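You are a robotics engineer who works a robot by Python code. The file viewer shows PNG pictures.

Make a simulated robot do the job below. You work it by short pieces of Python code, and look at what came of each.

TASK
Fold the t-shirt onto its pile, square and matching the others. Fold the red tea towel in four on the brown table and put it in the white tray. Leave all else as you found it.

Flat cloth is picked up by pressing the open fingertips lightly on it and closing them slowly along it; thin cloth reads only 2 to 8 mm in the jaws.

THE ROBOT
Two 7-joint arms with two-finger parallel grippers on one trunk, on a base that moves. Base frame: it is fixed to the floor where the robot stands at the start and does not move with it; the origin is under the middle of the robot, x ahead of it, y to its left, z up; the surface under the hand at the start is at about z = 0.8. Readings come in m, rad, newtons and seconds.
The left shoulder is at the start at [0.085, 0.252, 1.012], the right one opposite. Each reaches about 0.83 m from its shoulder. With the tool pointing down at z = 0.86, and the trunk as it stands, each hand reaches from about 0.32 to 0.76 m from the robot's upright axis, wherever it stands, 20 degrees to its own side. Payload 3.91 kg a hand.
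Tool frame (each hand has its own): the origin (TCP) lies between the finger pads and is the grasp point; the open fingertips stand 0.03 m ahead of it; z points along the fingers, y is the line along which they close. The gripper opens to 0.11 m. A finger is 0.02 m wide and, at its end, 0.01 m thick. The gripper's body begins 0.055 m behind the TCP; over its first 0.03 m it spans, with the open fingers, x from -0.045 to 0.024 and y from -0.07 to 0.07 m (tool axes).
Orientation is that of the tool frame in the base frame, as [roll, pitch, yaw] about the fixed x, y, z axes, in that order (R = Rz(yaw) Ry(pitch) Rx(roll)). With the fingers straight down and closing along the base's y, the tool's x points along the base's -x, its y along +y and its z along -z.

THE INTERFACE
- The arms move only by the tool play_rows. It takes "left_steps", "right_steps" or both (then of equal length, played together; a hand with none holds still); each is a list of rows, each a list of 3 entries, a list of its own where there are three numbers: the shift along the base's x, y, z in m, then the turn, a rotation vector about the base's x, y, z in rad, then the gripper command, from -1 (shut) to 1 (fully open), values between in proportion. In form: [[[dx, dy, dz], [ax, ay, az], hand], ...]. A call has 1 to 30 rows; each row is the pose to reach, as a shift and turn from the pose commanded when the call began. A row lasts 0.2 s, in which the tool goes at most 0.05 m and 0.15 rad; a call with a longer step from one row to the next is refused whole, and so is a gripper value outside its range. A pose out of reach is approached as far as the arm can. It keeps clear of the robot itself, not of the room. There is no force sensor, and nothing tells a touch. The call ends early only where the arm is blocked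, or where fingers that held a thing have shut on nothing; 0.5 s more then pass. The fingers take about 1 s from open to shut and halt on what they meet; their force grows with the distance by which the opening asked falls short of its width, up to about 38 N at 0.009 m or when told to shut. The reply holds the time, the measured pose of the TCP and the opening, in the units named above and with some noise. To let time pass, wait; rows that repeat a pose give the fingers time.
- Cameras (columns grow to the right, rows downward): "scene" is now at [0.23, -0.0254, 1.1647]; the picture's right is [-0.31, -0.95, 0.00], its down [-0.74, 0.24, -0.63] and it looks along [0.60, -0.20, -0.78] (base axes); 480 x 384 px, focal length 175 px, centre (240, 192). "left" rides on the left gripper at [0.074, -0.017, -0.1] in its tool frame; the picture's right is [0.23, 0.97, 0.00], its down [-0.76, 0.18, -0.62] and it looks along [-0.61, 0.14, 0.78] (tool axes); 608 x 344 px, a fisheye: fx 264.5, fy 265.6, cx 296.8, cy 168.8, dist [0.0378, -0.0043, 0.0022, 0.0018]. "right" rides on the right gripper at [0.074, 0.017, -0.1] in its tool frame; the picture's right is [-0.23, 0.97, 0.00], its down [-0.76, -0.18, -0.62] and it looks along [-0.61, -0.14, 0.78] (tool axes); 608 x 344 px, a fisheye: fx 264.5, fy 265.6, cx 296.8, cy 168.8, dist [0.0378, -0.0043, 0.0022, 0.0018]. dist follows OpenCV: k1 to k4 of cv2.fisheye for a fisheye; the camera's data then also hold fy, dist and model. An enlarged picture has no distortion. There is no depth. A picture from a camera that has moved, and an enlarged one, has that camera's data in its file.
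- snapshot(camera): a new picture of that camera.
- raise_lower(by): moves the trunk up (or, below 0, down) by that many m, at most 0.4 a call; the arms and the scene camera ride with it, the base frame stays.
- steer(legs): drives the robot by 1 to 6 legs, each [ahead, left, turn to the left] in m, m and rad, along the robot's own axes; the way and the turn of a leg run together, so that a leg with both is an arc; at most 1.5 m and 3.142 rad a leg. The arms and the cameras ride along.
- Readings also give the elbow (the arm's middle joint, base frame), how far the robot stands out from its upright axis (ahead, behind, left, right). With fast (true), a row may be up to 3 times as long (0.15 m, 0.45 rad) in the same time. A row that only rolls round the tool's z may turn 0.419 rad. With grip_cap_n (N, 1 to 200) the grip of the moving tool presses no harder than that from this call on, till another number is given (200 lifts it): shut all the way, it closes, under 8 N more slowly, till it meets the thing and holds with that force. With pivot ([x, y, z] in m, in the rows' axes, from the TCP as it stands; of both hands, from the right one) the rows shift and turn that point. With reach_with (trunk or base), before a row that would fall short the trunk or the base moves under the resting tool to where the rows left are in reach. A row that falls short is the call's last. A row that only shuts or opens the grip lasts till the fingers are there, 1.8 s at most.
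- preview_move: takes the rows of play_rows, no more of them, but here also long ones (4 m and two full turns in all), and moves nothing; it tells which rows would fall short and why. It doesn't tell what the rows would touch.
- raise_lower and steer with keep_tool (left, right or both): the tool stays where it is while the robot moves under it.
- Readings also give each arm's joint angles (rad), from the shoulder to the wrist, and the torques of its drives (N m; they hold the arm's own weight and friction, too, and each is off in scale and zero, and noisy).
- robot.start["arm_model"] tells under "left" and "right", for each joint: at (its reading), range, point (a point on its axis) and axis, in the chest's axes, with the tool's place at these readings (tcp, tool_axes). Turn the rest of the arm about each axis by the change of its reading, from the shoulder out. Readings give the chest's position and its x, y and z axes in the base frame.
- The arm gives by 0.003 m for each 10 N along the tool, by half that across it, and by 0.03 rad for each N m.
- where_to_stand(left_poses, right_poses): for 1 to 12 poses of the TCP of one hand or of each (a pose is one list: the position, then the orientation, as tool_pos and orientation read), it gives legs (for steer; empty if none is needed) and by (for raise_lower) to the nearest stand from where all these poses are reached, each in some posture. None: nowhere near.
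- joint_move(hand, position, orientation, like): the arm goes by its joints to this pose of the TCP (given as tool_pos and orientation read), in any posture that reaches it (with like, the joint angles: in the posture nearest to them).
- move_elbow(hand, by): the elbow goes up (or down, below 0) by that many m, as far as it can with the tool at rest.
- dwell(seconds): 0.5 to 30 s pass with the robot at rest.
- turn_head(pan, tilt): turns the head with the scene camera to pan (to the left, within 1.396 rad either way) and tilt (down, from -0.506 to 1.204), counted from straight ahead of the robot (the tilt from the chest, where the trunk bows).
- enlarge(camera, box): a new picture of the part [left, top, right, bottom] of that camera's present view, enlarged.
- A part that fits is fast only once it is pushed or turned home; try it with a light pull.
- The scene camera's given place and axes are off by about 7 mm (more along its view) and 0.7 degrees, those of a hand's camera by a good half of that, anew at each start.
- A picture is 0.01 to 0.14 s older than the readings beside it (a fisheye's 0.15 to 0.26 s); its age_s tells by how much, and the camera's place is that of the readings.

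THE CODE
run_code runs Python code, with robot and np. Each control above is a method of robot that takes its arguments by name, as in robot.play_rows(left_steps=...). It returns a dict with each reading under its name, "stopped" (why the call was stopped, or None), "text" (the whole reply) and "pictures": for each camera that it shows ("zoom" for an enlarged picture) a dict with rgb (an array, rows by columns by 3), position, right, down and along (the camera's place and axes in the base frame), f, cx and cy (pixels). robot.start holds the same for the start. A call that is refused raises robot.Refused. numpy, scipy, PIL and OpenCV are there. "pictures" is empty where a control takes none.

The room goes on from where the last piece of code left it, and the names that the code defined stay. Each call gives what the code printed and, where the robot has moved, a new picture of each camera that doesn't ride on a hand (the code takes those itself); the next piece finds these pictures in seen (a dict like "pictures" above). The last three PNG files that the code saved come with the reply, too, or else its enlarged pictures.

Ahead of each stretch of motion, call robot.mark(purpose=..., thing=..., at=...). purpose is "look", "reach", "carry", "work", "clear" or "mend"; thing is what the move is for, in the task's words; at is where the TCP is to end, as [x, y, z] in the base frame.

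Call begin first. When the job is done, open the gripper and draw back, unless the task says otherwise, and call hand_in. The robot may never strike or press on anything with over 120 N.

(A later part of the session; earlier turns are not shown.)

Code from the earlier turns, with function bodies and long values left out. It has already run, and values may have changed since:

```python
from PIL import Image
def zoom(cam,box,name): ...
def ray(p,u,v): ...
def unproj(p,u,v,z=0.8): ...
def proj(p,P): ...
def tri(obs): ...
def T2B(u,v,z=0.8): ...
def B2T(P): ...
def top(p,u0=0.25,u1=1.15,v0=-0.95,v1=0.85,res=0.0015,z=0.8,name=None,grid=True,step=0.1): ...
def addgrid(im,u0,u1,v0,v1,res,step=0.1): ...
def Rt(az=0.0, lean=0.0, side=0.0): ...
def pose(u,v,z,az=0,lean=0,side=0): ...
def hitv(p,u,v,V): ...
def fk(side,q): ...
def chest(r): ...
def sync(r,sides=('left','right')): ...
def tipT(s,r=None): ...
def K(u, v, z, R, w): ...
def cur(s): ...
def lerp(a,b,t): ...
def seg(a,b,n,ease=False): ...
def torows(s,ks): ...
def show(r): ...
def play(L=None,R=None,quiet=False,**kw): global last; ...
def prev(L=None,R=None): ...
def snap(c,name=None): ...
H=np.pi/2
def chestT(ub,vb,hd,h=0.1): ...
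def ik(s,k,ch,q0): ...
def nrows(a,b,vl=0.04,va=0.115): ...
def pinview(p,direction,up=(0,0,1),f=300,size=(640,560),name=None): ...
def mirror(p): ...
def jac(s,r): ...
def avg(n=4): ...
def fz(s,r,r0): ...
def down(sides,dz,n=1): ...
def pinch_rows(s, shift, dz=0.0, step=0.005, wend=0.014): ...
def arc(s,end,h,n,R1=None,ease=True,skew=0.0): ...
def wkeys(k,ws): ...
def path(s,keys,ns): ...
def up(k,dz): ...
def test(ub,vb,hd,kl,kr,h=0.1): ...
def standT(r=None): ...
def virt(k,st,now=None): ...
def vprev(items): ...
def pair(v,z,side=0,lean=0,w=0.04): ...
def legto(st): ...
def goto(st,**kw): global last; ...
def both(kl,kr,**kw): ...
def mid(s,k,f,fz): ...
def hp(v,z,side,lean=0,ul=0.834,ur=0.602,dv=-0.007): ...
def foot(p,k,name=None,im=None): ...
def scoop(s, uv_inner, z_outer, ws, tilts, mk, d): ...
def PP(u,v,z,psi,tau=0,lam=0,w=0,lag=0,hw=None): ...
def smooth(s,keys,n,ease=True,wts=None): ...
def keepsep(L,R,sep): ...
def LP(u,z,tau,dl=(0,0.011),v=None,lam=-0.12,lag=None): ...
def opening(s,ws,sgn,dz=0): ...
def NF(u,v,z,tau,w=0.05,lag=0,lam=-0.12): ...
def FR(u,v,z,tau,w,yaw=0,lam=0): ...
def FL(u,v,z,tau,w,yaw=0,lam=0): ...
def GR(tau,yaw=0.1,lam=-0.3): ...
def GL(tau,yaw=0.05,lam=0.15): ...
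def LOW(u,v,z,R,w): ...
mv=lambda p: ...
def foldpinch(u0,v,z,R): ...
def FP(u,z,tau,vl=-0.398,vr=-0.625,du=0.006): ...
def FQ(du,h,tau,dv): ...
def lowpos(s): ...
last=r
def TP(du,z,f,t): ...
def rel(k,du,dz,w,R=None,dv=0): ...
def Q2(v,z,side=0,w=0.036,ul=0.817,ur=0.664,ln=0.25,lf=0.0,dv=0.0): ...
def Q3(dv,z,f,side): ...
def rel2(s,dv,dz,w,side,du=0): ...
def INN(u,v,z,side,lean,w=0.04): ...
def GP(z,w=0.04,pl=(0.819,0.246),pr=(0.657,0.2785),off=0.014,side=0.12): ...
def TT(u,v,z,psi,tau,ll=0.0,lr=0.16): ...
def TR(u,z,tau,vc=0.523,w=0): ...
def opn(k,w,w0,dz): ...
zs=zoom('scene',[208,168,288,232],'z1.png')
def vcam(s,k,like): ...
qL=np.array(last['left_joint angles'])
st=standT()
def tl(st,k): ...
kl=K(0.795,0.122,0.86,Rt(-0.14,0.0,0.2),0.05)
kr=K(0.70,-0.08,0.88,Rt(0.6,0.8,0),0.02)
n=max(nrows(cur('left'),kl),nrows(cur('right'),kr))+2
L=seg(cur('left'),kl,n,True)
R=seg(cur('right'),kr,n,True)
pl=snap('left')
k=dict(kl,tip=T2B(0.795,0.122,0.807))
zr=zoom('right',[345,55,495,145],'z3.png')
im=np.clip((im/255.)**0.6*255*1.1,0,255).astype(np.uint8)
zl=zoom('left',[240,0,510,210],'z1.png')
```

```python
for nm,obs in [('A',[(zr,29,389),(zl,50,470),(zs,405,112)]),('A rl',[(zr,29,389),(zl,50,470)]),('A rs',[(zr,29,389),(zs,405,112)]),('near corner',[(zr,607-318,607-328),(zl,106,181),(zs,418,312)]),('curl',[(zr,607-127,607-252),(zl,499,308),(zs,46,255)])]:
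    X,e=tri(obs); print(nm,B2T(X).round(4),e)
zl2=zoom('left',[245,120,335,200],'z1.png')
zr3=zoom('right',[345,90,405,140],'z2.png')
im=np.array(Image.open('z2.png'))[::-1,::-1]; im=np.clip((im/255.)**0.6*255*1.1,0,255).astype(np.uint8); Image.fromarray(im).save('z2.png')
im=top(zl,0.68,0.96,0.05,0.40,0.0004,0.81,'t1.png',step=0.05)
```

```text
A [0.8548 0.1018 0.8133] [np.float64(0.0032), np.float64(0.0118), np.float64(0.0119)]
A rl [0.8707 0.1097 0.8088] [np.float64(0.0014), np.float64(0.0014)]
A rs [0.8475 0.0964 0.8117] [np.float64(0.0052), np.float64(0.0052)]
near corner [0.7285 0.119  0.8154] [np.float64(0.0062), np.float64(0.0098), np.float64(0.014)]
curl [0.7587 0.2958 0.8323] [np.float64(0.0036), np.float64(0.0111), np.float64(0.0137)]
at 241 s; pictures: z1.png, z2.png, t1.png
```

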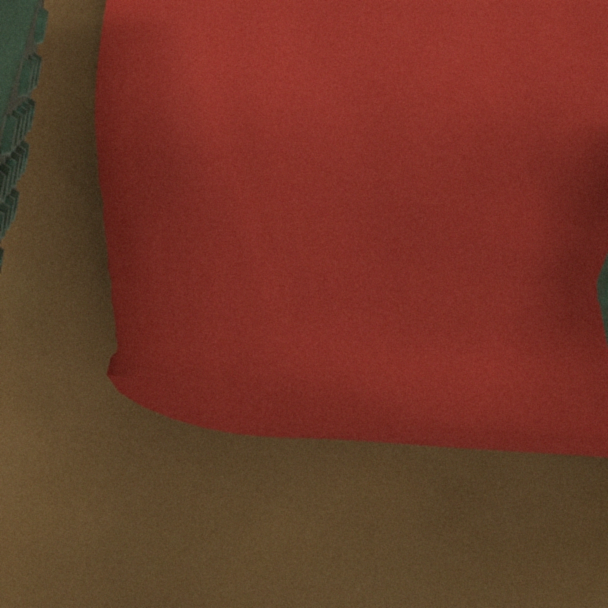

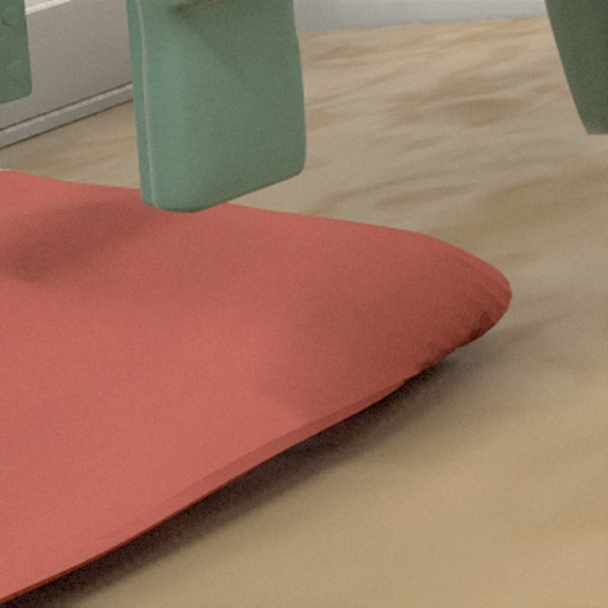

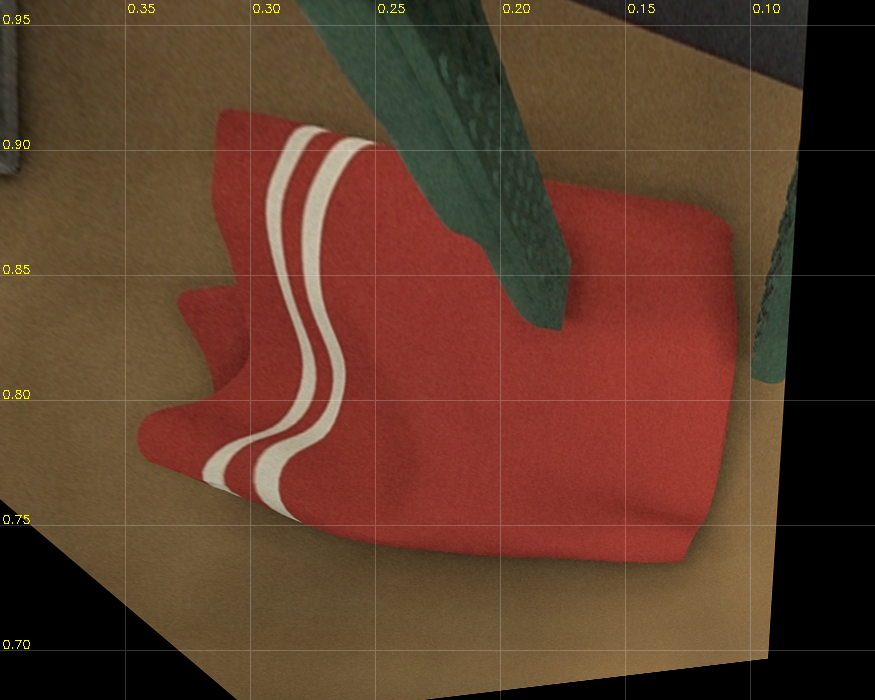

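```python
qL=np.array(last['left_joint angles']); qR=np.array(last['right_joint angles']); st=standT()
def pairH(u,v,z,psi,sl,sr,half=0.132,ll=0,lr=0):
    c,s=np.cos(psi),np.sin(psi)
    return K(u+half*c,v+half*s,z,Rt(psi,ll,sl),0),K(u-half*c,v-half*s,z,Rt(H+psi,lr,sr),0)
wl=K(0.90,0.31,0.90,Rt(0,0.0,0.1),0.045)
items=[('A',wl,K(0.862,0.112,0.805,Rt(H-0.17,0,0.15),0.04)),
('mid',wl,K(0.74,0.125,0.93,Rt(H-0.1,0,0.0),0.0)),
('open',K(0.865,0.15,0.805,Rt(0.1,0,0.1),0.04),K(0.63,0.13,0.85,Rt(H,0,-0.3),0.0)),
('hang',)+pairH(0.77,0.22,1.03,0.3,0,-0.3),
('touch',)+pairH(0.76,0.27,0.99,0.3,0.1,-0.3),
('laid',)+pairH(0.80,0.09,0.81,0.3,0.4,-0.3),
('f2 start',K(0.635,0.22,0.805,Rt(-H+0.3,0,0.15),0.04),pairH(0.80,0.09,0.81,0.3,0.4,-0.3)[1]),
('f2 end',K(0.89,0.30,0.815,Rt(-H+0.3,0,-0.35),0.0),K(0.935,0.135,0.815,Rt(H+0.3,0,0.35),0.0))]
for nm,a,b in items:
    print(nm,B2T(a['tip']).round(3),B2T(b['tip']).round(3)); test(*st,a,b)
prev([a for _,a,b in items[:6]],[b for _,a,b in items[:6]])
```

```text
A [0.9  0.31 0.9 ] [0.862 0.112 0.805]
   left [ 2.12  0.32 -1.59  1.15  1.55 -1.66  0.97] 0.0 0.0 elbow [0.7  0.52 1.12]
   right [ 1.91  0.06 -1.5   0.8   1.51 -1.6  -0.8 ] 0.0 0.0 elbow [ 0.63 -0.04  1.05]
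mid [0.9  0.31 0.9 ] [0.74  0.125 0.93 ]
   left [ 2.12  0.32 -1.59  1.15  1.55 -1.66  0.97] 0.0 0.0 elbow [0.7  0.52 1.12]
   right [ 2.15  0.39 -1.52  1.72  1.64 -1.64 -0.28] 0.0 0.0 elbow [ 0.6  -0.15  1.13]
open [0.865 0.15  0.805] [0.63 0.13 0.85]
   left [ 1.96 -0.16 -1.65  0.68  1.5  -1.53  1.09] 0.0 0.0 elbow [0.67 0.37 1.06]
   right [ 2.03  0.49 -1.69  2.35  1.14 -1.55  0.17] 0.0 0.0 elbow [ 0.58 -0.18  1.09]
hang [0.896 0.259 1.03 ] [0.644 0.181 1.03 ]
   left [ 2.29  0.19 -1.47  0.96  1.66 -1.8   1.23] 0.0 0.0 elbow [0.69 0.48 1.18]
   right [ 2.41  0.39 -1.42  2.16  1.68 -1.56 -0.22] 0.0 0.0 elbow [ 0.58 -0.15  1.21]
touch [0.886 0.309 0.99 ] [0.634 0.231 0.99 ]
   left [ 2.24  0.31 -1.52  1.13  1.64 -1.82  1.27] 0.0 0.0 elbow [0.7  0.52 1.16]
   right [ 2.37  0.23 -1.5   2.13  1.58 -1.51 -0.09] 0.0 0.0 elbow [ 0.61 -0.1   1.2 ]
laid [0.926 0.129 0.81 ] [0.674 0.051 0.81 ]
   left [ 1.95 -0.38 -1.57  0.26  1.28 -1.57  1.07] 0.052 0.245 elbow [0.64 0.3  1.06]
   right [ 1.91  0.81 -1.69  2.26  1.06 -1.32 -0.49] 0.0 0.0 elbow [ 0.51 -0.26  1.06]
f2 start [0.635 0.22  0.805] [0.674 0.051 0.81 ]
   left [ 2.04  0.24 -1.8   2.07  1.3  -1.48  0.74] 0.0 0.0 elbow [0.7  0.5  1.08]
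   right [ 1.91  0.81 -1.69  2.26  1.06 -1.32 -0.49] 0.0 0.0 elbow [ 0.51 -0.26  1.06]
f2 end [0.89  0.3   0.815] [0.935 0.135 0.815]
   left [ 1.91  0.18 -1.46  0.68  1.69 -1.7  -0.63] 0.0 0.0 elbow [0.7  0.48 1.05]
   right [ 1.95 -0.27 -1.43  0.19  1.36 -1.61 -1.55] 0.047 0.225 elbow [0.62 0.07 1.07]
left hand would fall short: row 6 (row 6: the arm is stretched; short by 0.134 m and 0.157 rad; no clear posture reaches the last pose from here; it does with the base 0.2 m ahead and 0.0 to the left; with reach_with the robot looks for a place from which the rows are in reach)
at 241 s; pictures: scene
```

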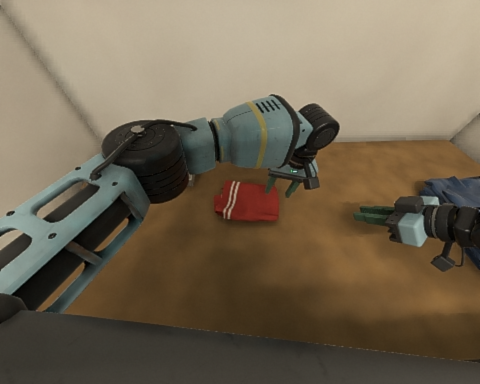

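```python
for psi in (0.3,):
    lk,rk=pairH(0.735,0.13,0.81,psi,0.3,-0.2)
    rt=B2T(rk['tip']); d=np.array([np.cos(psi),np.sin(psi),0]); e=np.array([-np.sin(psi),np.cos(psi),0])
    items=items[:3]+[('hang',)+pairH(0.74,0.24,1.03,psi,0,-0.2),('touch',)+pairH(0.69,0.29,0.99,psi,0.1,-0.2),('laid',lk,rk),
    ('f2 start',K(*(rt+0.165*e),Rt(-H+psi,0,0.15),0.04),rk),
    ('f2 top',K(*(rt+0.165*e+0.12*d+[0,0,0.11]),Rt(-H+psi,0,0.0),0.0),K(*(rt+0.12*d+[0,0,0.11]),Rt(H+psi,0,0.0),0.0)),
    ('f2 end',K(*(rt+0.165*e+0.262*d),Rt(-H+psi,0,-0.3),0.0),K(*(rt+0.262*d),Rt(H+psi,0,0.3),0.0))]
    for nm,a,b in items[3:]:
        print(nm,B2T(a['tip']).round(3),B2T(b['tip']).round(3)); test(*st,a,b)
    prev([a for _,a,b in items],[b for _,a,b in items])
```

```text
hang [0.866 0.279 1.03 ] [0.614 0.201 1.03 ]
   left [ 2.28  0.32 -1.45  1.21  1.69 -1.81  1.36] 0.0 0.0 elbow [0.69 0.52 1.17]
   right [ 2.42  0.3  -1.4   2.13  1.79 -1.59 -0.16] 0.0 0.0 elbow [ 0.59 -0.12  1.22]
touch [0.816 0.329 0.99 ] [0.564 0.251 0.99 ]
   left [ 2.25  0.49 -1.5   1.54  1.71 -1.82  1.5 ] 0.0 0.0 elbow [0.69 0.58 1.16]
   right [ 2.42  0.12 -1.46  2.2   1.73 -1.51  0.09] 0.0 0.0 elbow [ 0.61 -0.06  1.22]
laid [0.861 0.169 0.81 ] [0.609 0.091 0.81 ]
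   left [ 1.94 -0.38 -1.6   0.25  1.37 -1.7   1.08] 0.002 0.012 elbow [0.64 0.3  1.06]
   right [ 1.93  0.68 -1.73  2.38  1.11 -1.43 -0.26] 0.0 0.0 elbow [ 0.54 -0.23  1.06]
f2 start [0.56  0.249 0.81 ] [0.609 0.091 0.81 ]
   left [ 2.03  0.21 -1.82  2.32  1.27 -1.55  1.01] 0.0 0.0 elbow [0.7  0.49 1.08]
   right [ 1.93  0.68 -1.73  2.38  1.11 -1.43 -0.26] 0.0 0.0 elbow [ 0.54 -0.23  1.06]
f2 top [0.675 0.284 0.92 ] [0.724 0.126 0.92 ]
   left [ 2.09  0.53 -1.47  2.09  1.63 -1.66  0.44] 0.0 0.0 elbow [0.69 0.59 1.11]
   right [ 2.13  0.41 -1.53  1.79  1.63 -1.62 -0.63] 0.0 0.0 elbow [ 0.6  -0.15  1.12]
f2 end [0.81  0.326 0.81 ] [0.859 0.168 0.81 ]
   left [ 1.87  0.51 -1.49  1.38  1.68 -1.59 -0.27] 0.0 0.0 elbow [0.68 0.59 1.04]
   right [ 1.93 -0.35 -1.41  0.19  1.36 -1.72 -1.47] 0.008 0.039 elbow [0.61 0.09 1.06]
left hand would fall short: row 6 (row 6: the arm would meet the robot's body; short by 0.014 m and 0.017 rad; another posture of the arm reaches the last pose; with reach_with the robot looks for a place from which the rows are in reach)
right hand would fall short: row 9 (row 9: the arm would meet the robot's body; short by 0.015 m and 0.017 rad; the last pose is in reach with the trunk moved by -0.15 m; with reach_with the robot looks for a place from which the rows are in reach)
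at 241 s; pictures: scene
```

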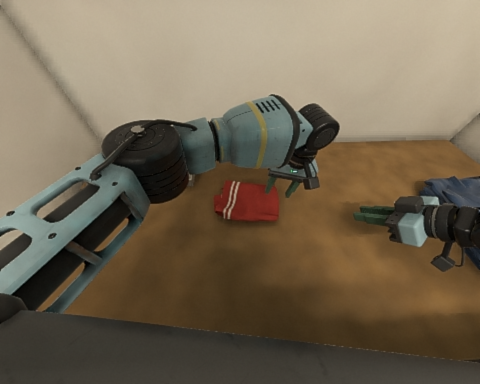

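```python
wl=K(0.89,0.32,0.90,Rt(0,0.0,0.0),0.04)
kr=K(0.862,0.112,0.845,Rt(H-0.17,0,0.15),0.04)
mid=K(0.79,0.02,0.89,Rt(1.05,0.35,0.08),0.035)
n=13
L=smooth('left',[K(0.85,0.22,0.895,Rt(-0.07,0,0.1),0.045),wl],9)+[wl]*4; R=smooth('right',[mid,kr],n); prev(L,R)
robot.mark(purpose='mend',thing='red tea towel',at=list(map(float,kr['tip']-0.03*kr['R'][:,2])))
r=play(L,R)
pl=snap('left','a_left.png'); pr=snap('right')
k=dict(kr,tip=T2B(0.862,0.112,0.805)); foot(pr,k,'a_right.png')
zr=zoom('right',[210,30,410,190],'z3.png'); foot(zr,k,'z3.png')
```

```text
every row is in reach
t 243.9 stopped None base [0.2635 0.2543] -0.141 out [0.7, 0.3, 0.43, 0.32] chestz 1.1106
  left tip [0.8908 0.3209 0.8996] err [ 0.8122  0.8827 -0.3998] w 0.0413 elb [0.6973 0.5599 1.1072] 
     q [2.105, 0.428, -1.538, 1.269, 1.574, -1.616, 0.988] tq [20.88, 0.48, 6.99, 0.21, 0.01, 0.03, 0.0]
  right tip [0.862  0.1117 0.8446] err [ 0.0177 -0.3309 -0.4465] w 0.0381 elb [ 0.627  -0.0451  1.073 ] 
     q [2.0, 0.073, -1.517, 0.831, 1.578, -1.658, -0.782] tq [23.07, 1.12, 5.68, -0.26, 0.21, -0.05, 0.6]
at 244 s; pictures: scene, a_left.png, a_right.png, z3.png
```

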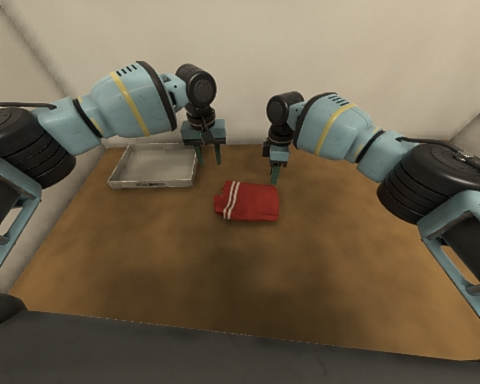

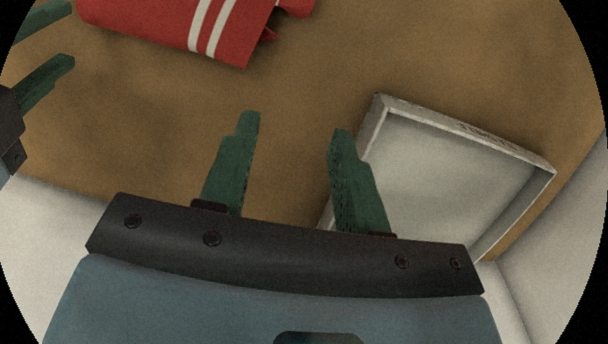

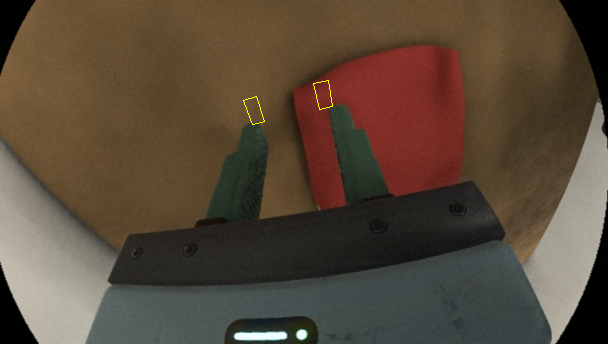

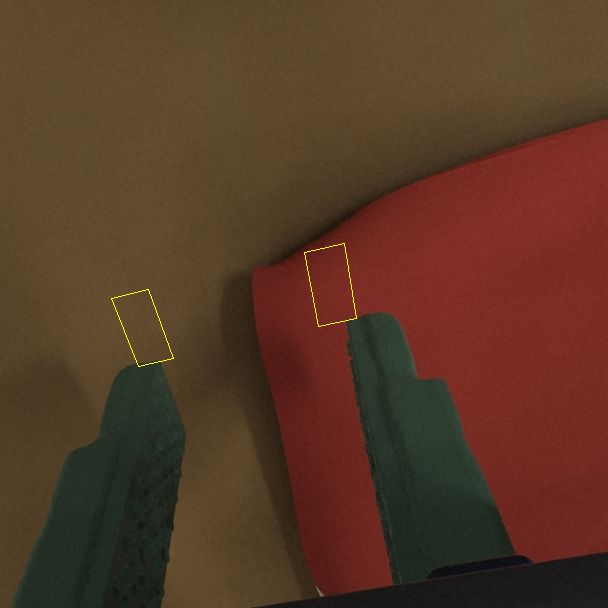

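```python
X,e=tri([(zr,255,268),(zr3,607-511,607-293)]); print('A',B2T(X).round(4),e)
for z in (0.805,0.812,0.82):
    print(z,[B2T(unproj(zr,a,b,z)).round(3).tolist() for a,b in[(255,268),(256,330),(280,450),(315,590),(380,200),(607,120)]])
zl=zoom('left',[40,0,330,100],'z1.png')
zl2=zoom('left',[50,0,150,60],'z2.png')
```

```text
A [0.8542 0.0995 0.8146] [np.float64(0.0019), np.float64(0.0019)]
0.805 [[0.853, 0.105, 0.805], [0.86, 0.12, 0.805], [0.868, 0.158, 0.805], [0.879, 0.219, 0.805], [0.819, 0.103, 0.805], [0.763, 0.11, 0.805]]
0.812 [[0.853, 0.102, 0.812], [0.859, 0.117, 0.812], [0.868, 0.153, 0.812], [0.878, 0.211, 0.812], [0.82, 0.1, 0.812], [0.767, 0.107, 0.812]]
0.82 [[0.853, 0.099, 0.82], [0.859, 0.113, 0.82], [0.867, 0.148, 0.82], [0.877, 0.203, 0.82], [0.822, 0.098, 0.82], [0.771, 0.104, 0.82]]
at 244 s; pictures: z1.png, z2.png
```

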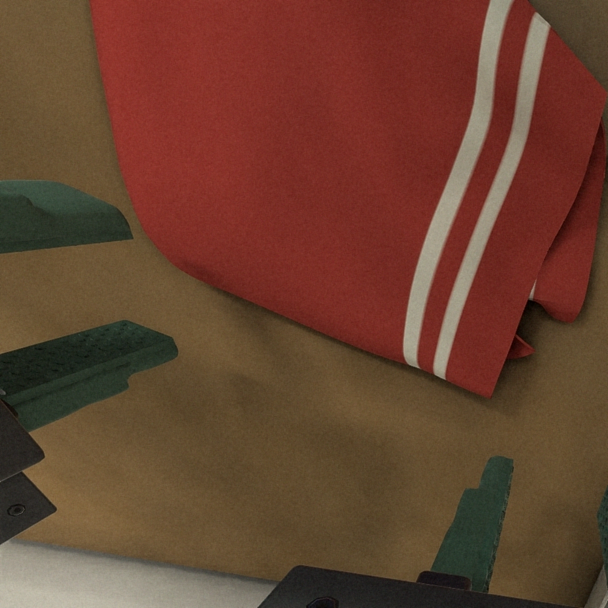

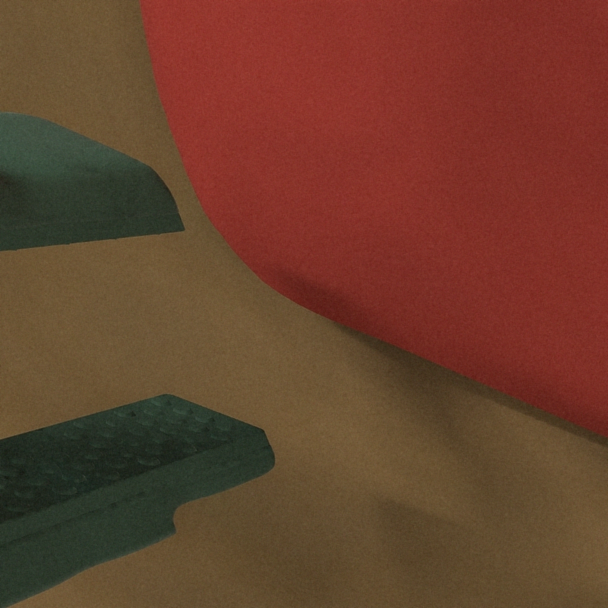

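```python
k1=K(0.847,0.113,0.825,Rt(H-0.17,0,0.08),0.040); k2=K(0.847,0.113,0.806,Rt(H-0.17,0,0.08),0.040)
R=path('right',[k1,k2],[2,3]); r=play(None,R,quiet=True)
for i in range(4):
    e=(tipT('right',last)-tipT('right'))[2]; print(tipT('right').round(4),round(e*1000,1), last['right_joint torques'])
    if e>0.0012 or tipT('right')[2]<0.8015: break
    down(['right'],0.002)
pr=snap('right'); zr=zoom('right',[210,50,410,210],'z3.png'); zl2=zoom('left',[40,0,180,80],'z2.png')
```

```text
[0.847 0.113 0.806] 1.0 [20.91, -0.13, 6.61, -0.57, 0.24, -0.05, 0.54]
[0.847 0.113 0.804] 2.3 [19.01, 0.1, 5.92, -0.45, 0.06, 0.13, 0.55]
at 246 s; pictures: scene, z3.png, z2.png
```

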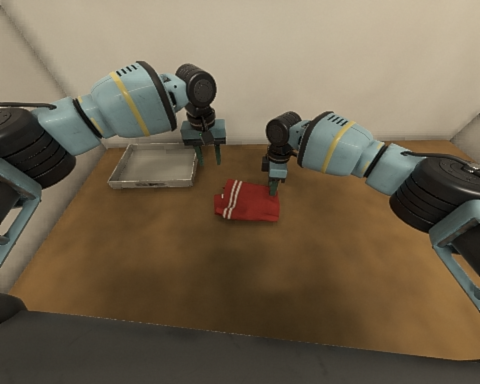

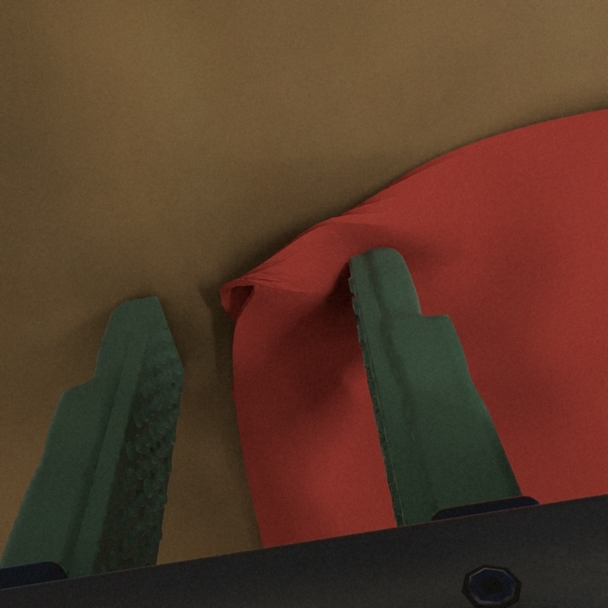

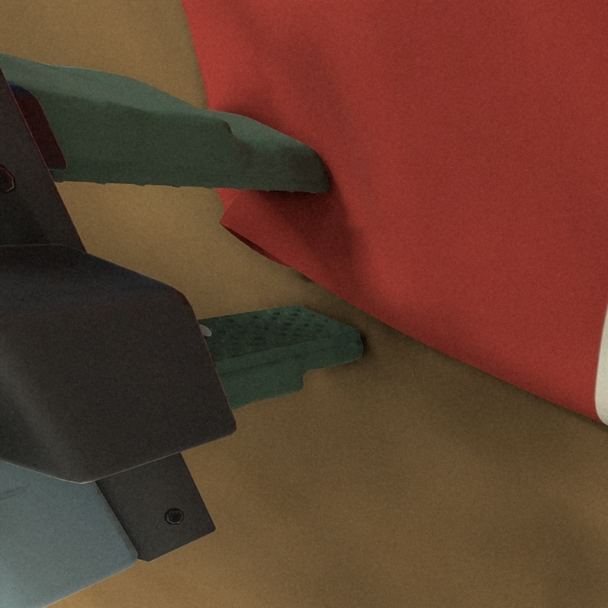

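```python
R=pinch_rows('right',(-0.986,0.169),dz=0.0005); r=play(None,R,quiet=True); print(last['right_grip_width'])
k=cur('right'); k2=dict(k,tip=k['tip']+T2B(-0.012,0.002,0.04)); r=play(None,seg(k,k2,3,True))
pr=snap('right','a_right.png'); zr=zoom('right',[210,50,410,210],'z3.png'); zl2=zoom('left',[20,0,300,100],'z2.png')
```

```text
0.0046
t 249.0 stopped None base [0.2635 0.2542] -0.141 out [0.66, 0.3, 0.43, 0.37] chestz 1.1099
  left tip [0.8906 0.3205 0.8998] err [ 0.6218  0.5035 -0.1998] w 0.0413 elb [0.6972 0.5597 1.1061] 
     q [2.107, 0.428, -1.538, 1.269, 1.576, -1.616, 0.988] tq [20.69, 0.02, 6.84, 0.0, -0.06, 0.03, 0.03]
  right tip [0.8189 0.1169 0.8443] err [ 0.6157 -0.9897 -0.2073] w 0.0042 elb [ 0.6151 -0.1016  1.075 ] 
     q [2.014, 0.246, -1.56, 1.26, 1.571, -1.578, -0.527] tq [21.47, 0.33, 8.15, -0.67, 0.31, -0.16, 0.48]
at 250 s; pictures: scene, a_right.png, z3.png, z2.png
```

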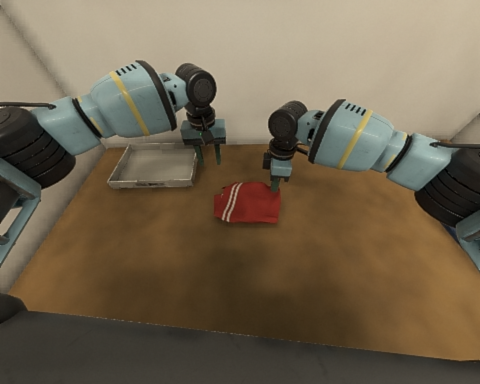

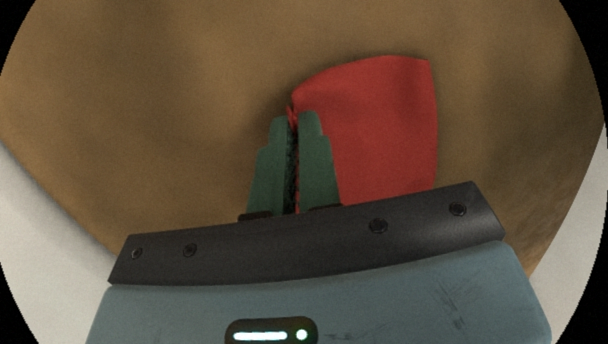

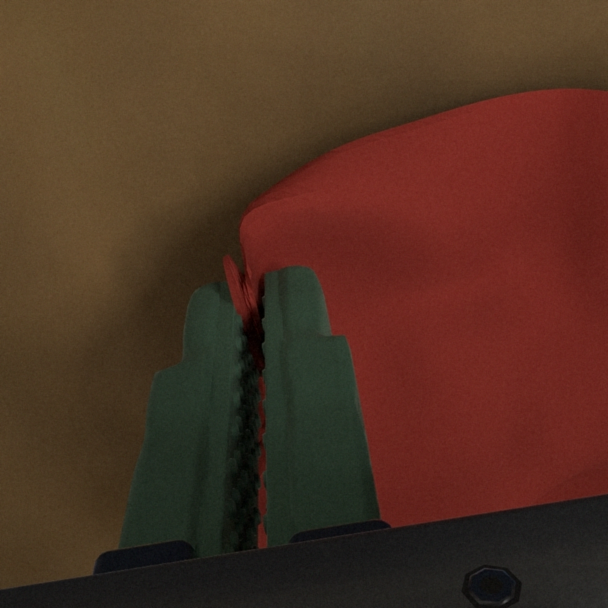

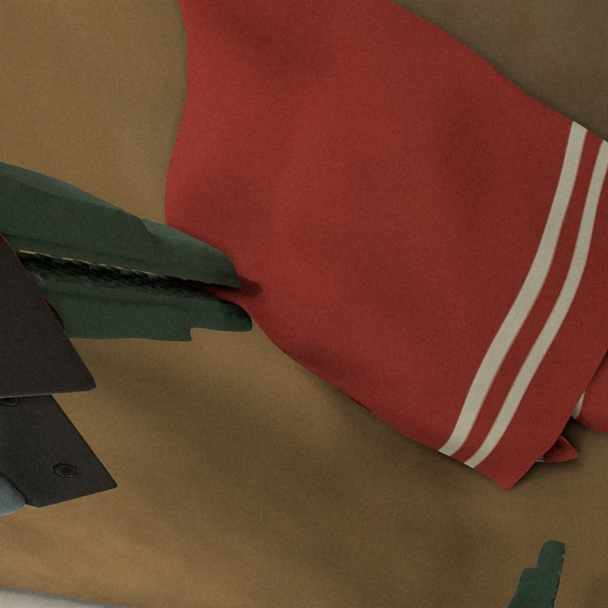

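```python
ks=[K(0.78,0.122,0.905,Rt(H-0.12,0,0.1),0),K(0.715,0.13,0.932,Rt(H-0.05,0,0.0),0),K(0.65,0.135,0.90,Rt(H,0,-0.15),0),K(0.615,0.138,0.85,Rt(H,0,-0.25),0)]
R=smooth('right',ks,13); prev(None,R)
robot.mark(purpose='mend',thing='red tea towel',at=list(map(float,ks[-1]['tip']-0.03*ks[-1]['R'][:,2])))
r=play(None,R)
zs=zoom('scene',[195,160,315,256],'z1.png'); pl=snap('left','a_left.png'); pr=snap('right','a_right.png')
```

```text
every row is in reach
t 252.6 stopped None base [0.2635 0.2542] -0.141 out [0.66, 0.3, 0.43, 0.44] chestz 1.1099
  left tip [0.8906 0.3205 0.8999] err [ 0.6218  0.5035 -0.0998] w 0.0413 elb [0.6974 0.5599 1.1068] 
     q [2.107, 0.428, -1.538, 1.271, 1.576, -1.618, 0.99] tq [20.88, -0.12, 7.0, 0.06, 0.0, 0.05, 0.04]
  right tip [0.6156 0.1381 0.8495] err [ 0.582   0.1471 -0.5071] w 0.0032 elb [ 0.5861 -0.1691  1.076 ] 
     q [2.019, 0.466, -1.644, 2.351, 1.211, -1.583, 0.178] tq [15.38, 0.76, 7.56, 0.52, -0.03, -0.15, 0.62]
at 253 s; pictures: scene, z1.png, a_left.png, a_right.png
```

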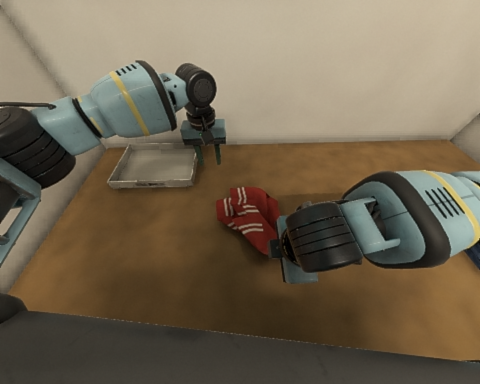

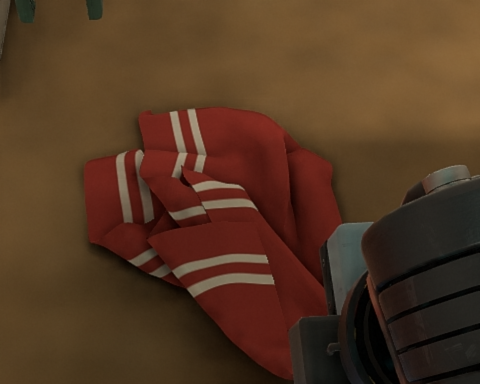

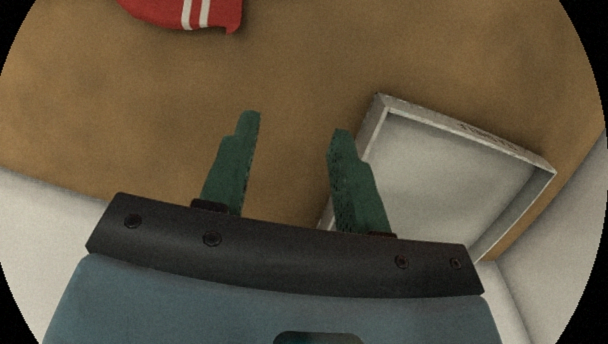

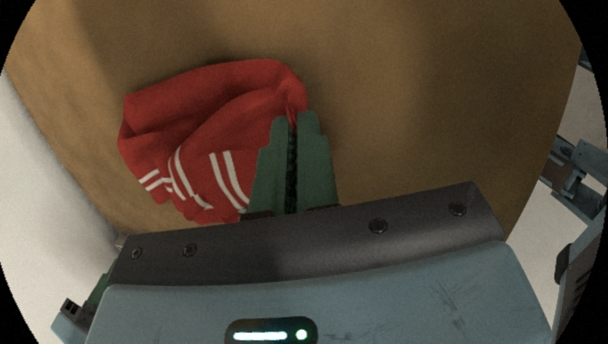

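```python
zs=zoom('scene',[212,175,292,239],'z1.png')
zr=zoom('right',[100,45,320,235],'z3.png')
for nm in('z1.png','z3.png'):
    im=np.array(Image.open(nm)); im=np.clip((im/255.)**0.65*255*1.15,0,255).astype(np.uint8); Image.fromarray(im).resize((im.shape[1]*3//2,im.shape[0]*3//2),Image.LANCZOS).save(nm)
im=top(zs,0.62,0.90,0.05,0.36,0.0004,0.808,'t1.png',step=0.05)
```

```text
at 253 s; pictures: z1.png, z3.png, t1.png
```

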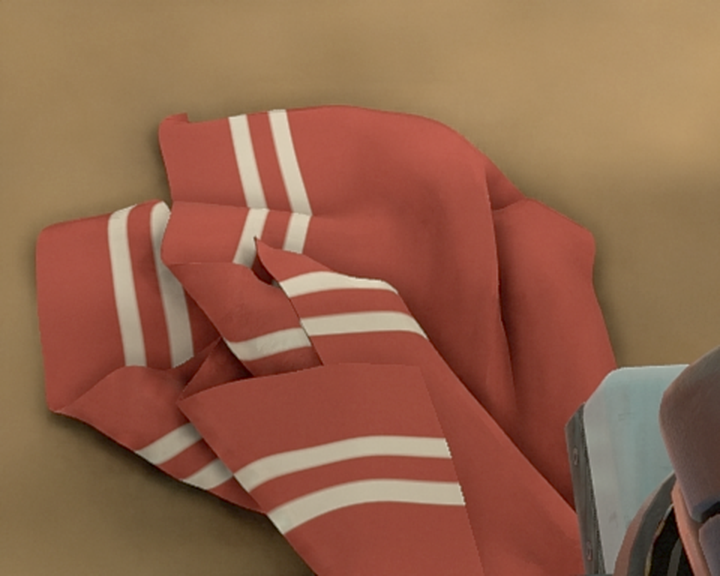

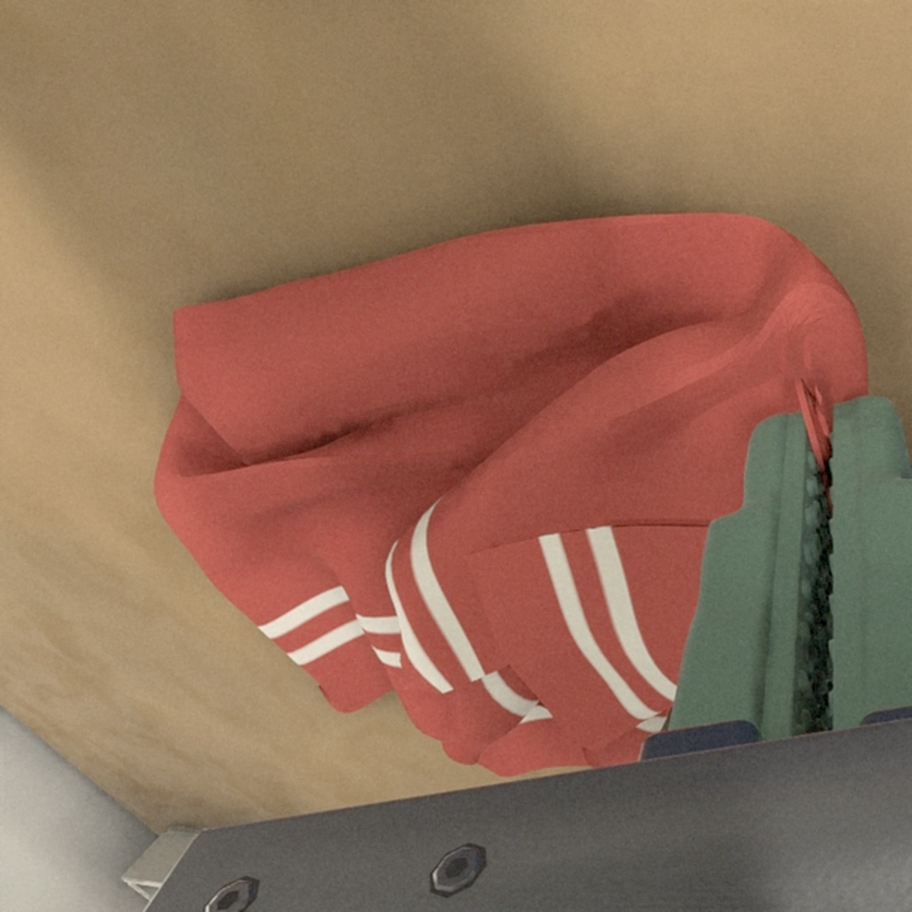

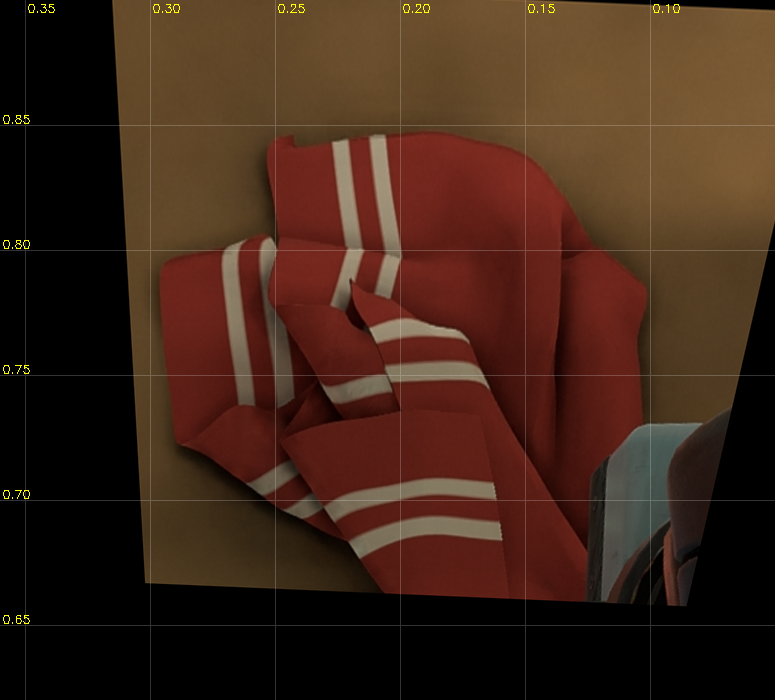

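```python
kl=K(0.787,0.124,0.848,Rt(0,0.0,0.08),0.038)
L=smooth('left',[K(0.83,0.20,0.89,Rt(0,0,0.04),0.04),kl],9,wts=[1.3,1]); prev(L,None)
robot.mark(purpose='mend',thing='red tea towel',at=list(map(float,kl['tip']-0.03*kl['R'][:,2])))
r=play(L,None)
pl=snap('left'); k=dict(kl,tip=T2B(0.787,0.124,0.805)); foot(pl,k,'a_left.png')
zl=zoom('left',[200,20,400,180],'z2.png'); foot(zl,k,'z2.png')
```

```text
every row is in reach
t 254.8 stopped None base [0.2635 0.2542] -0.141 out [0.59, 0.3, 0.31, 0.44] chestz 1.1104
  left tip [0.7869 0.1241 0.8476] err [-0.1333  0.1452 -0.4025] w 0.0381 elb [0.6886 0.3989 1.083 ] 
     q [2.039, -0.061, -1.602, 1.133, 1.522, -1.602, 1.34] tq [19.35, -0.16, 6.38, 0.44, -0.08, 0.04, 0.03]
  right tip [0.6151 0.1371 0.85  ] err [ 0.0742 -0.8639 -0.0071] w 0.0032 elb [ 0.5849 -0.1695  1.0759] 
     q [2.019, 0.469, -1.644, 2.353, 1.211, -1.583, 0.178] tq [14.69, 1.35, 7.43, 0.0, -0.17, 0.02, 0.56]
at 255 s; pictures: scene, a_left.png, z2.png
```

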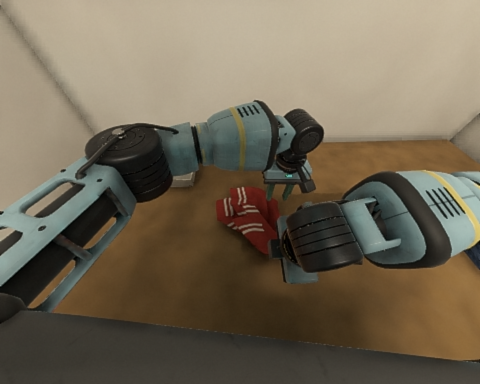

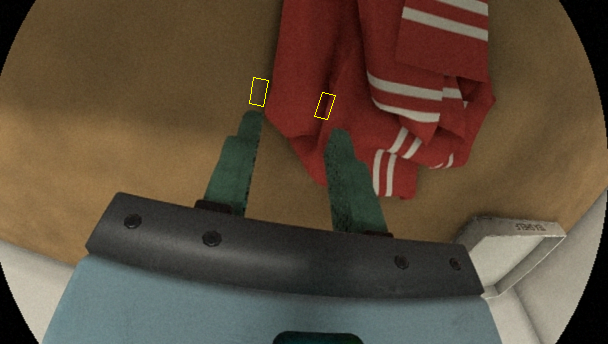

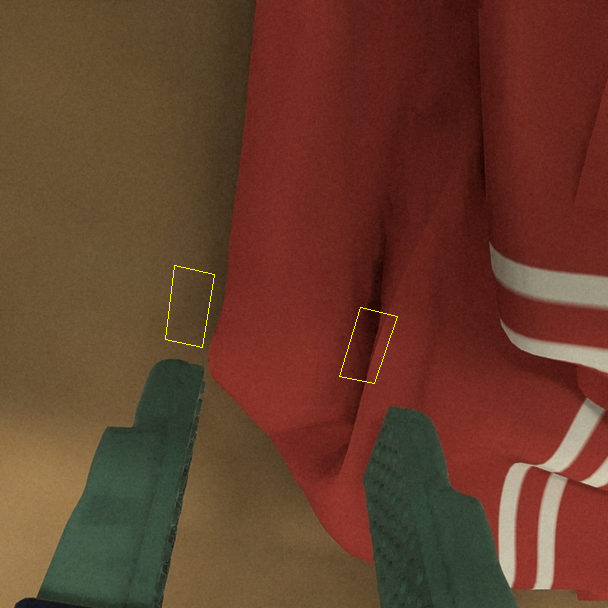

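```python
Rl=Rt(0,0.0,0.09)
L=path('left',[K(0.788,0.1175,0.825,Rl,0.032),K(0.788,0.1175,0.806,Rl,0.032)],[2,3]); r=play(L,None,quiet=True)
for i in range(4):
    e=(tipT('left',last)-tipT('left'))[2]; print(tipT('left').round(4),round(e*1000,1), last['left_joint torques'])
    if e>0.0013 or tipT('left')[2]<0.7995: break
    down(['left'],0.002)
zl=zoom('left',[200,50,400,210],'z2.png'); zr=zoom('right',[70,40,260,190],'z3.png')
```

```text
[0.788  0.1175 0.806 ] 1.0 [18.49, -1.22, 5.36, -0.07, 0.01, 0.01, -0.03]
[0.788  0.1175 0.804 ] 2.5 [15.97, -1.5, 4.53, -0.06, -0.02, 0.3, -0.05]
at 256 s; pictures: scene, z2.png, z3.png
```

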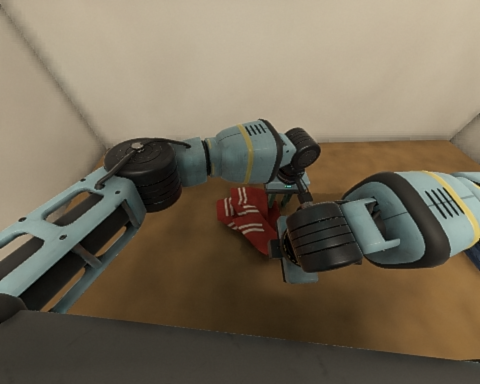

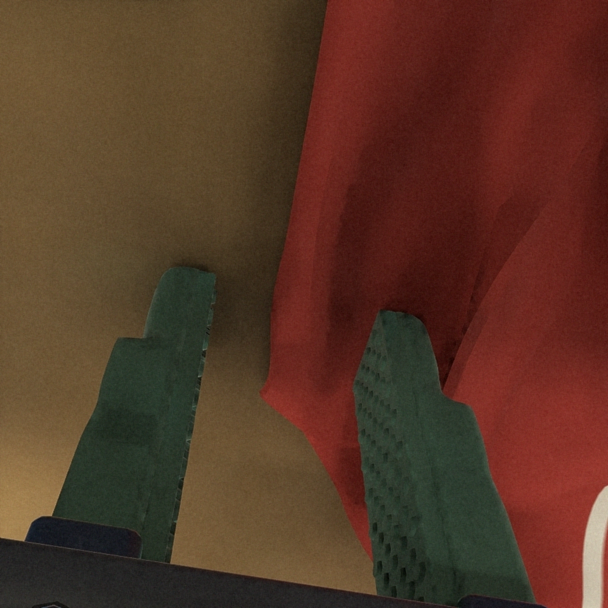

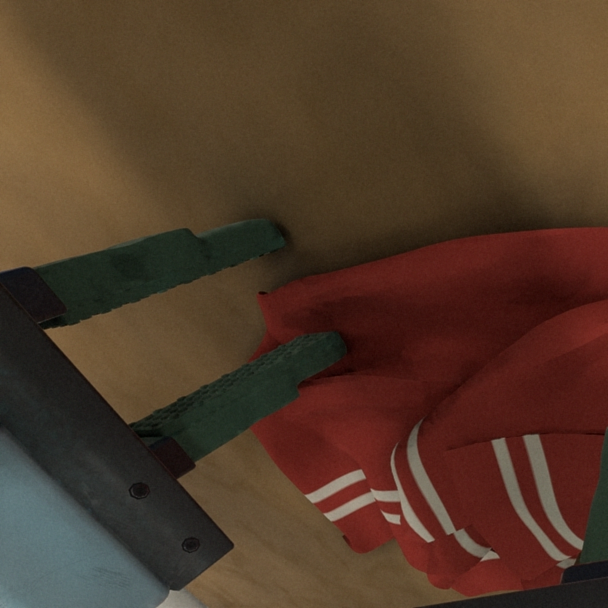

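```python
L=pinch_rows('left',(0,1),dz=0.0005); r=play(L,None,quiet=True); print(last['left_grip_width'])
zl=zoom('left',[200,50,400,210],'z2.png')
a1,b1=pairH(0.715,0.17,0.90,0.1,0.05,-0.22,half=0.108)
a1=dict(a1,tip=a1['tip']+[0,0,-0.01])
a2,b2=pairH(0.735,0.23,1.03,0.3,0.0,-0.22,half=0.120)
L=smooth('left',[a1,a2],12,wts=[1,1.4]); R=smooth('right',[b1,b2],12,wts=[1,1.4]); prev(L,R)
print([round(np.linalg.norm(a['tip']-b['tip']),3) for a,b in zip(L,R)])
```

```text
0.0046
every row is in reach
[np.float64(0.183), np.float64(0.19), np.float64(0.197), np.float64(0.206), np.float64(0.214), np.float64(0.223), np.float64(0.229), np.float64(0.234), np.float64(0.237), np.float64(0.238), np.float64(0.239), np.float64(0.24)]
at 258 s; pictures: scene, z2.png
```

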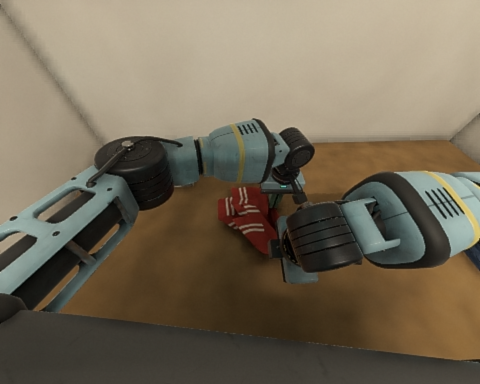

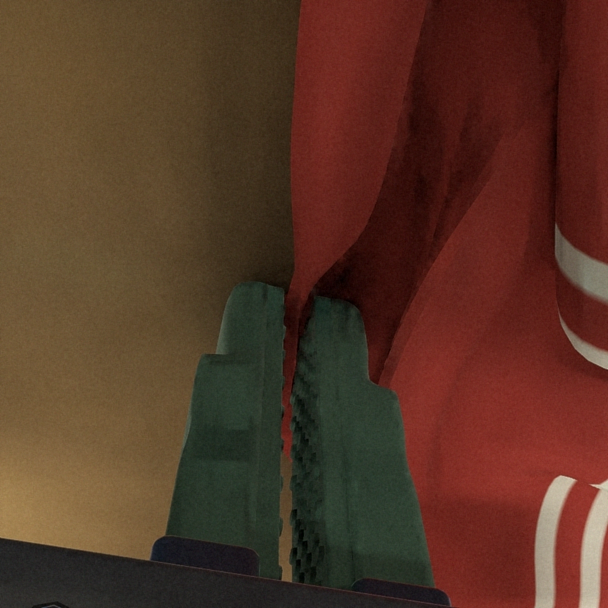

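```python
robot.mark(purpose='mend',thing='red tea towel',at=list(map(float,a2['tip']-0.03*a2['R'][:,2])))
r=play(L,R)
pl=snap('left','a_left.png'); pr=snap('right','a_right.png')
```

```text
t 260.8 stopped None base [0.2635 0.2543] -0.141 out [0.63, 0.3, 0.39, 0.39] chestz 1.1113
  left tip [0.843  0.2621 1.0297] err [-6.6473 -3.3621 -0.2904] w 0.0021 elb [0.6943 0.5208 1.171 ] 
     q [2.292, 0.304, -1.433, 1.264, 1.724, -1.817, 1.426] tq [22.53, 8.65, 5.36, -6.91, -4.46, 0.44, -0.04]
  right tip [0.6271 0.1965 1.0316] err [6.6966 2.0062 1.6149] w 0.0035 elb [ 0.5994 -0.1206  1.181 ] 
     q [2.309, 0.305, -1.288, 2.129, 1.691, -1.71, -0.169] tq [14.17, -0.55, 6.61, 1.81, 4.71, -1.0, 0.88]
at 262 s; pictures: scene, a_left.png, a_right.png
```

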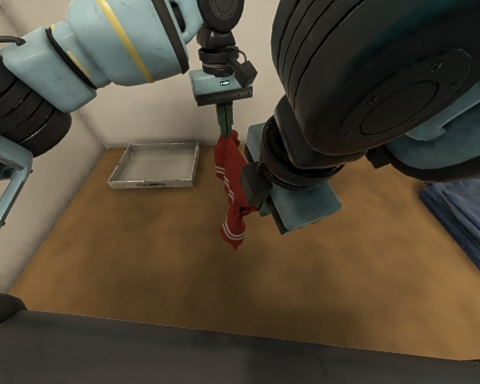

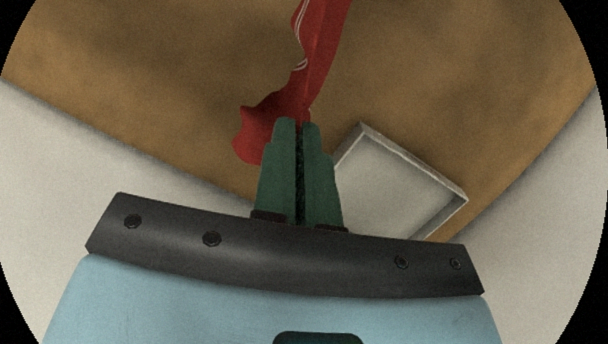

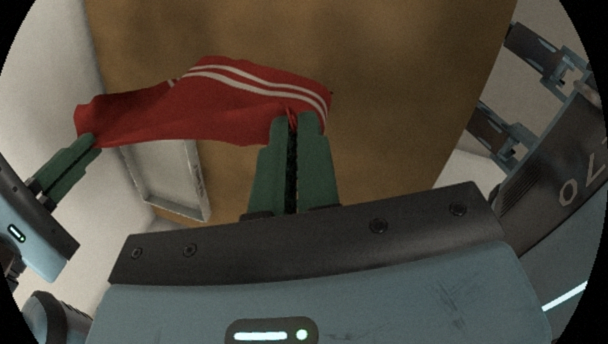

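```python
a3,b3=pairH(0.735,0.23,1.03,0.3,0.0,-0.22,half=0.110)
r=play(seg(cur('left'),a3,2),seg(cur('right'),b3,2))
zs=zoom('scene',[180,115,300,265],'z1.png'); zr=zoom('right',[50,20,360,190],'z3.png'); zl=zoom('left',[200,0,400,190],'z2.png')
for nm in('z1.png','z3.png','z2.png'):
    im=np.array(Image.open(nm)); im=np.clip((im/255.)**0.65*255*1.15,0,255).astype(np.uint8); Image.fromarray(im).resize((im.shape[1]*3//2,im.shape[0]*3//2),Image.LANCZOS).save(nm)
```

```text
t 263.1 stopped None base [0.2635 0.2542] -0.141 out [0.62, 0.3, 0.4, 0.39] chestz 1.1113
  left tip [0.8385 0.262  1.0298] err [-1.5398 -0.5318 -0.1991] w 0.0021 elb [0.6945 0.5238 1.171 ] 
     q [2.292, 0.314, -1.431, 1.3, 1.716, -1.813, 1.457] tq [21.16, 3.08, 6.52, -2.46, -1.26, 0.11, 0.06]
  right tip [0.6319 0.1978 1.0307] err [1.9728 0.332  0.6669] w 0.0032 elb [ 0.6007 -0.1182  1.1789] 
     q [2.304, 0.297, -1.293, 2.096, 1.698, -1.716, -0.19] tq [14.48, 1.82, 7.54, -1.13, 1.27, -0.25, 0.61]
at 264 s; pictures: scene, z1.png, z3.png, z2.png
```

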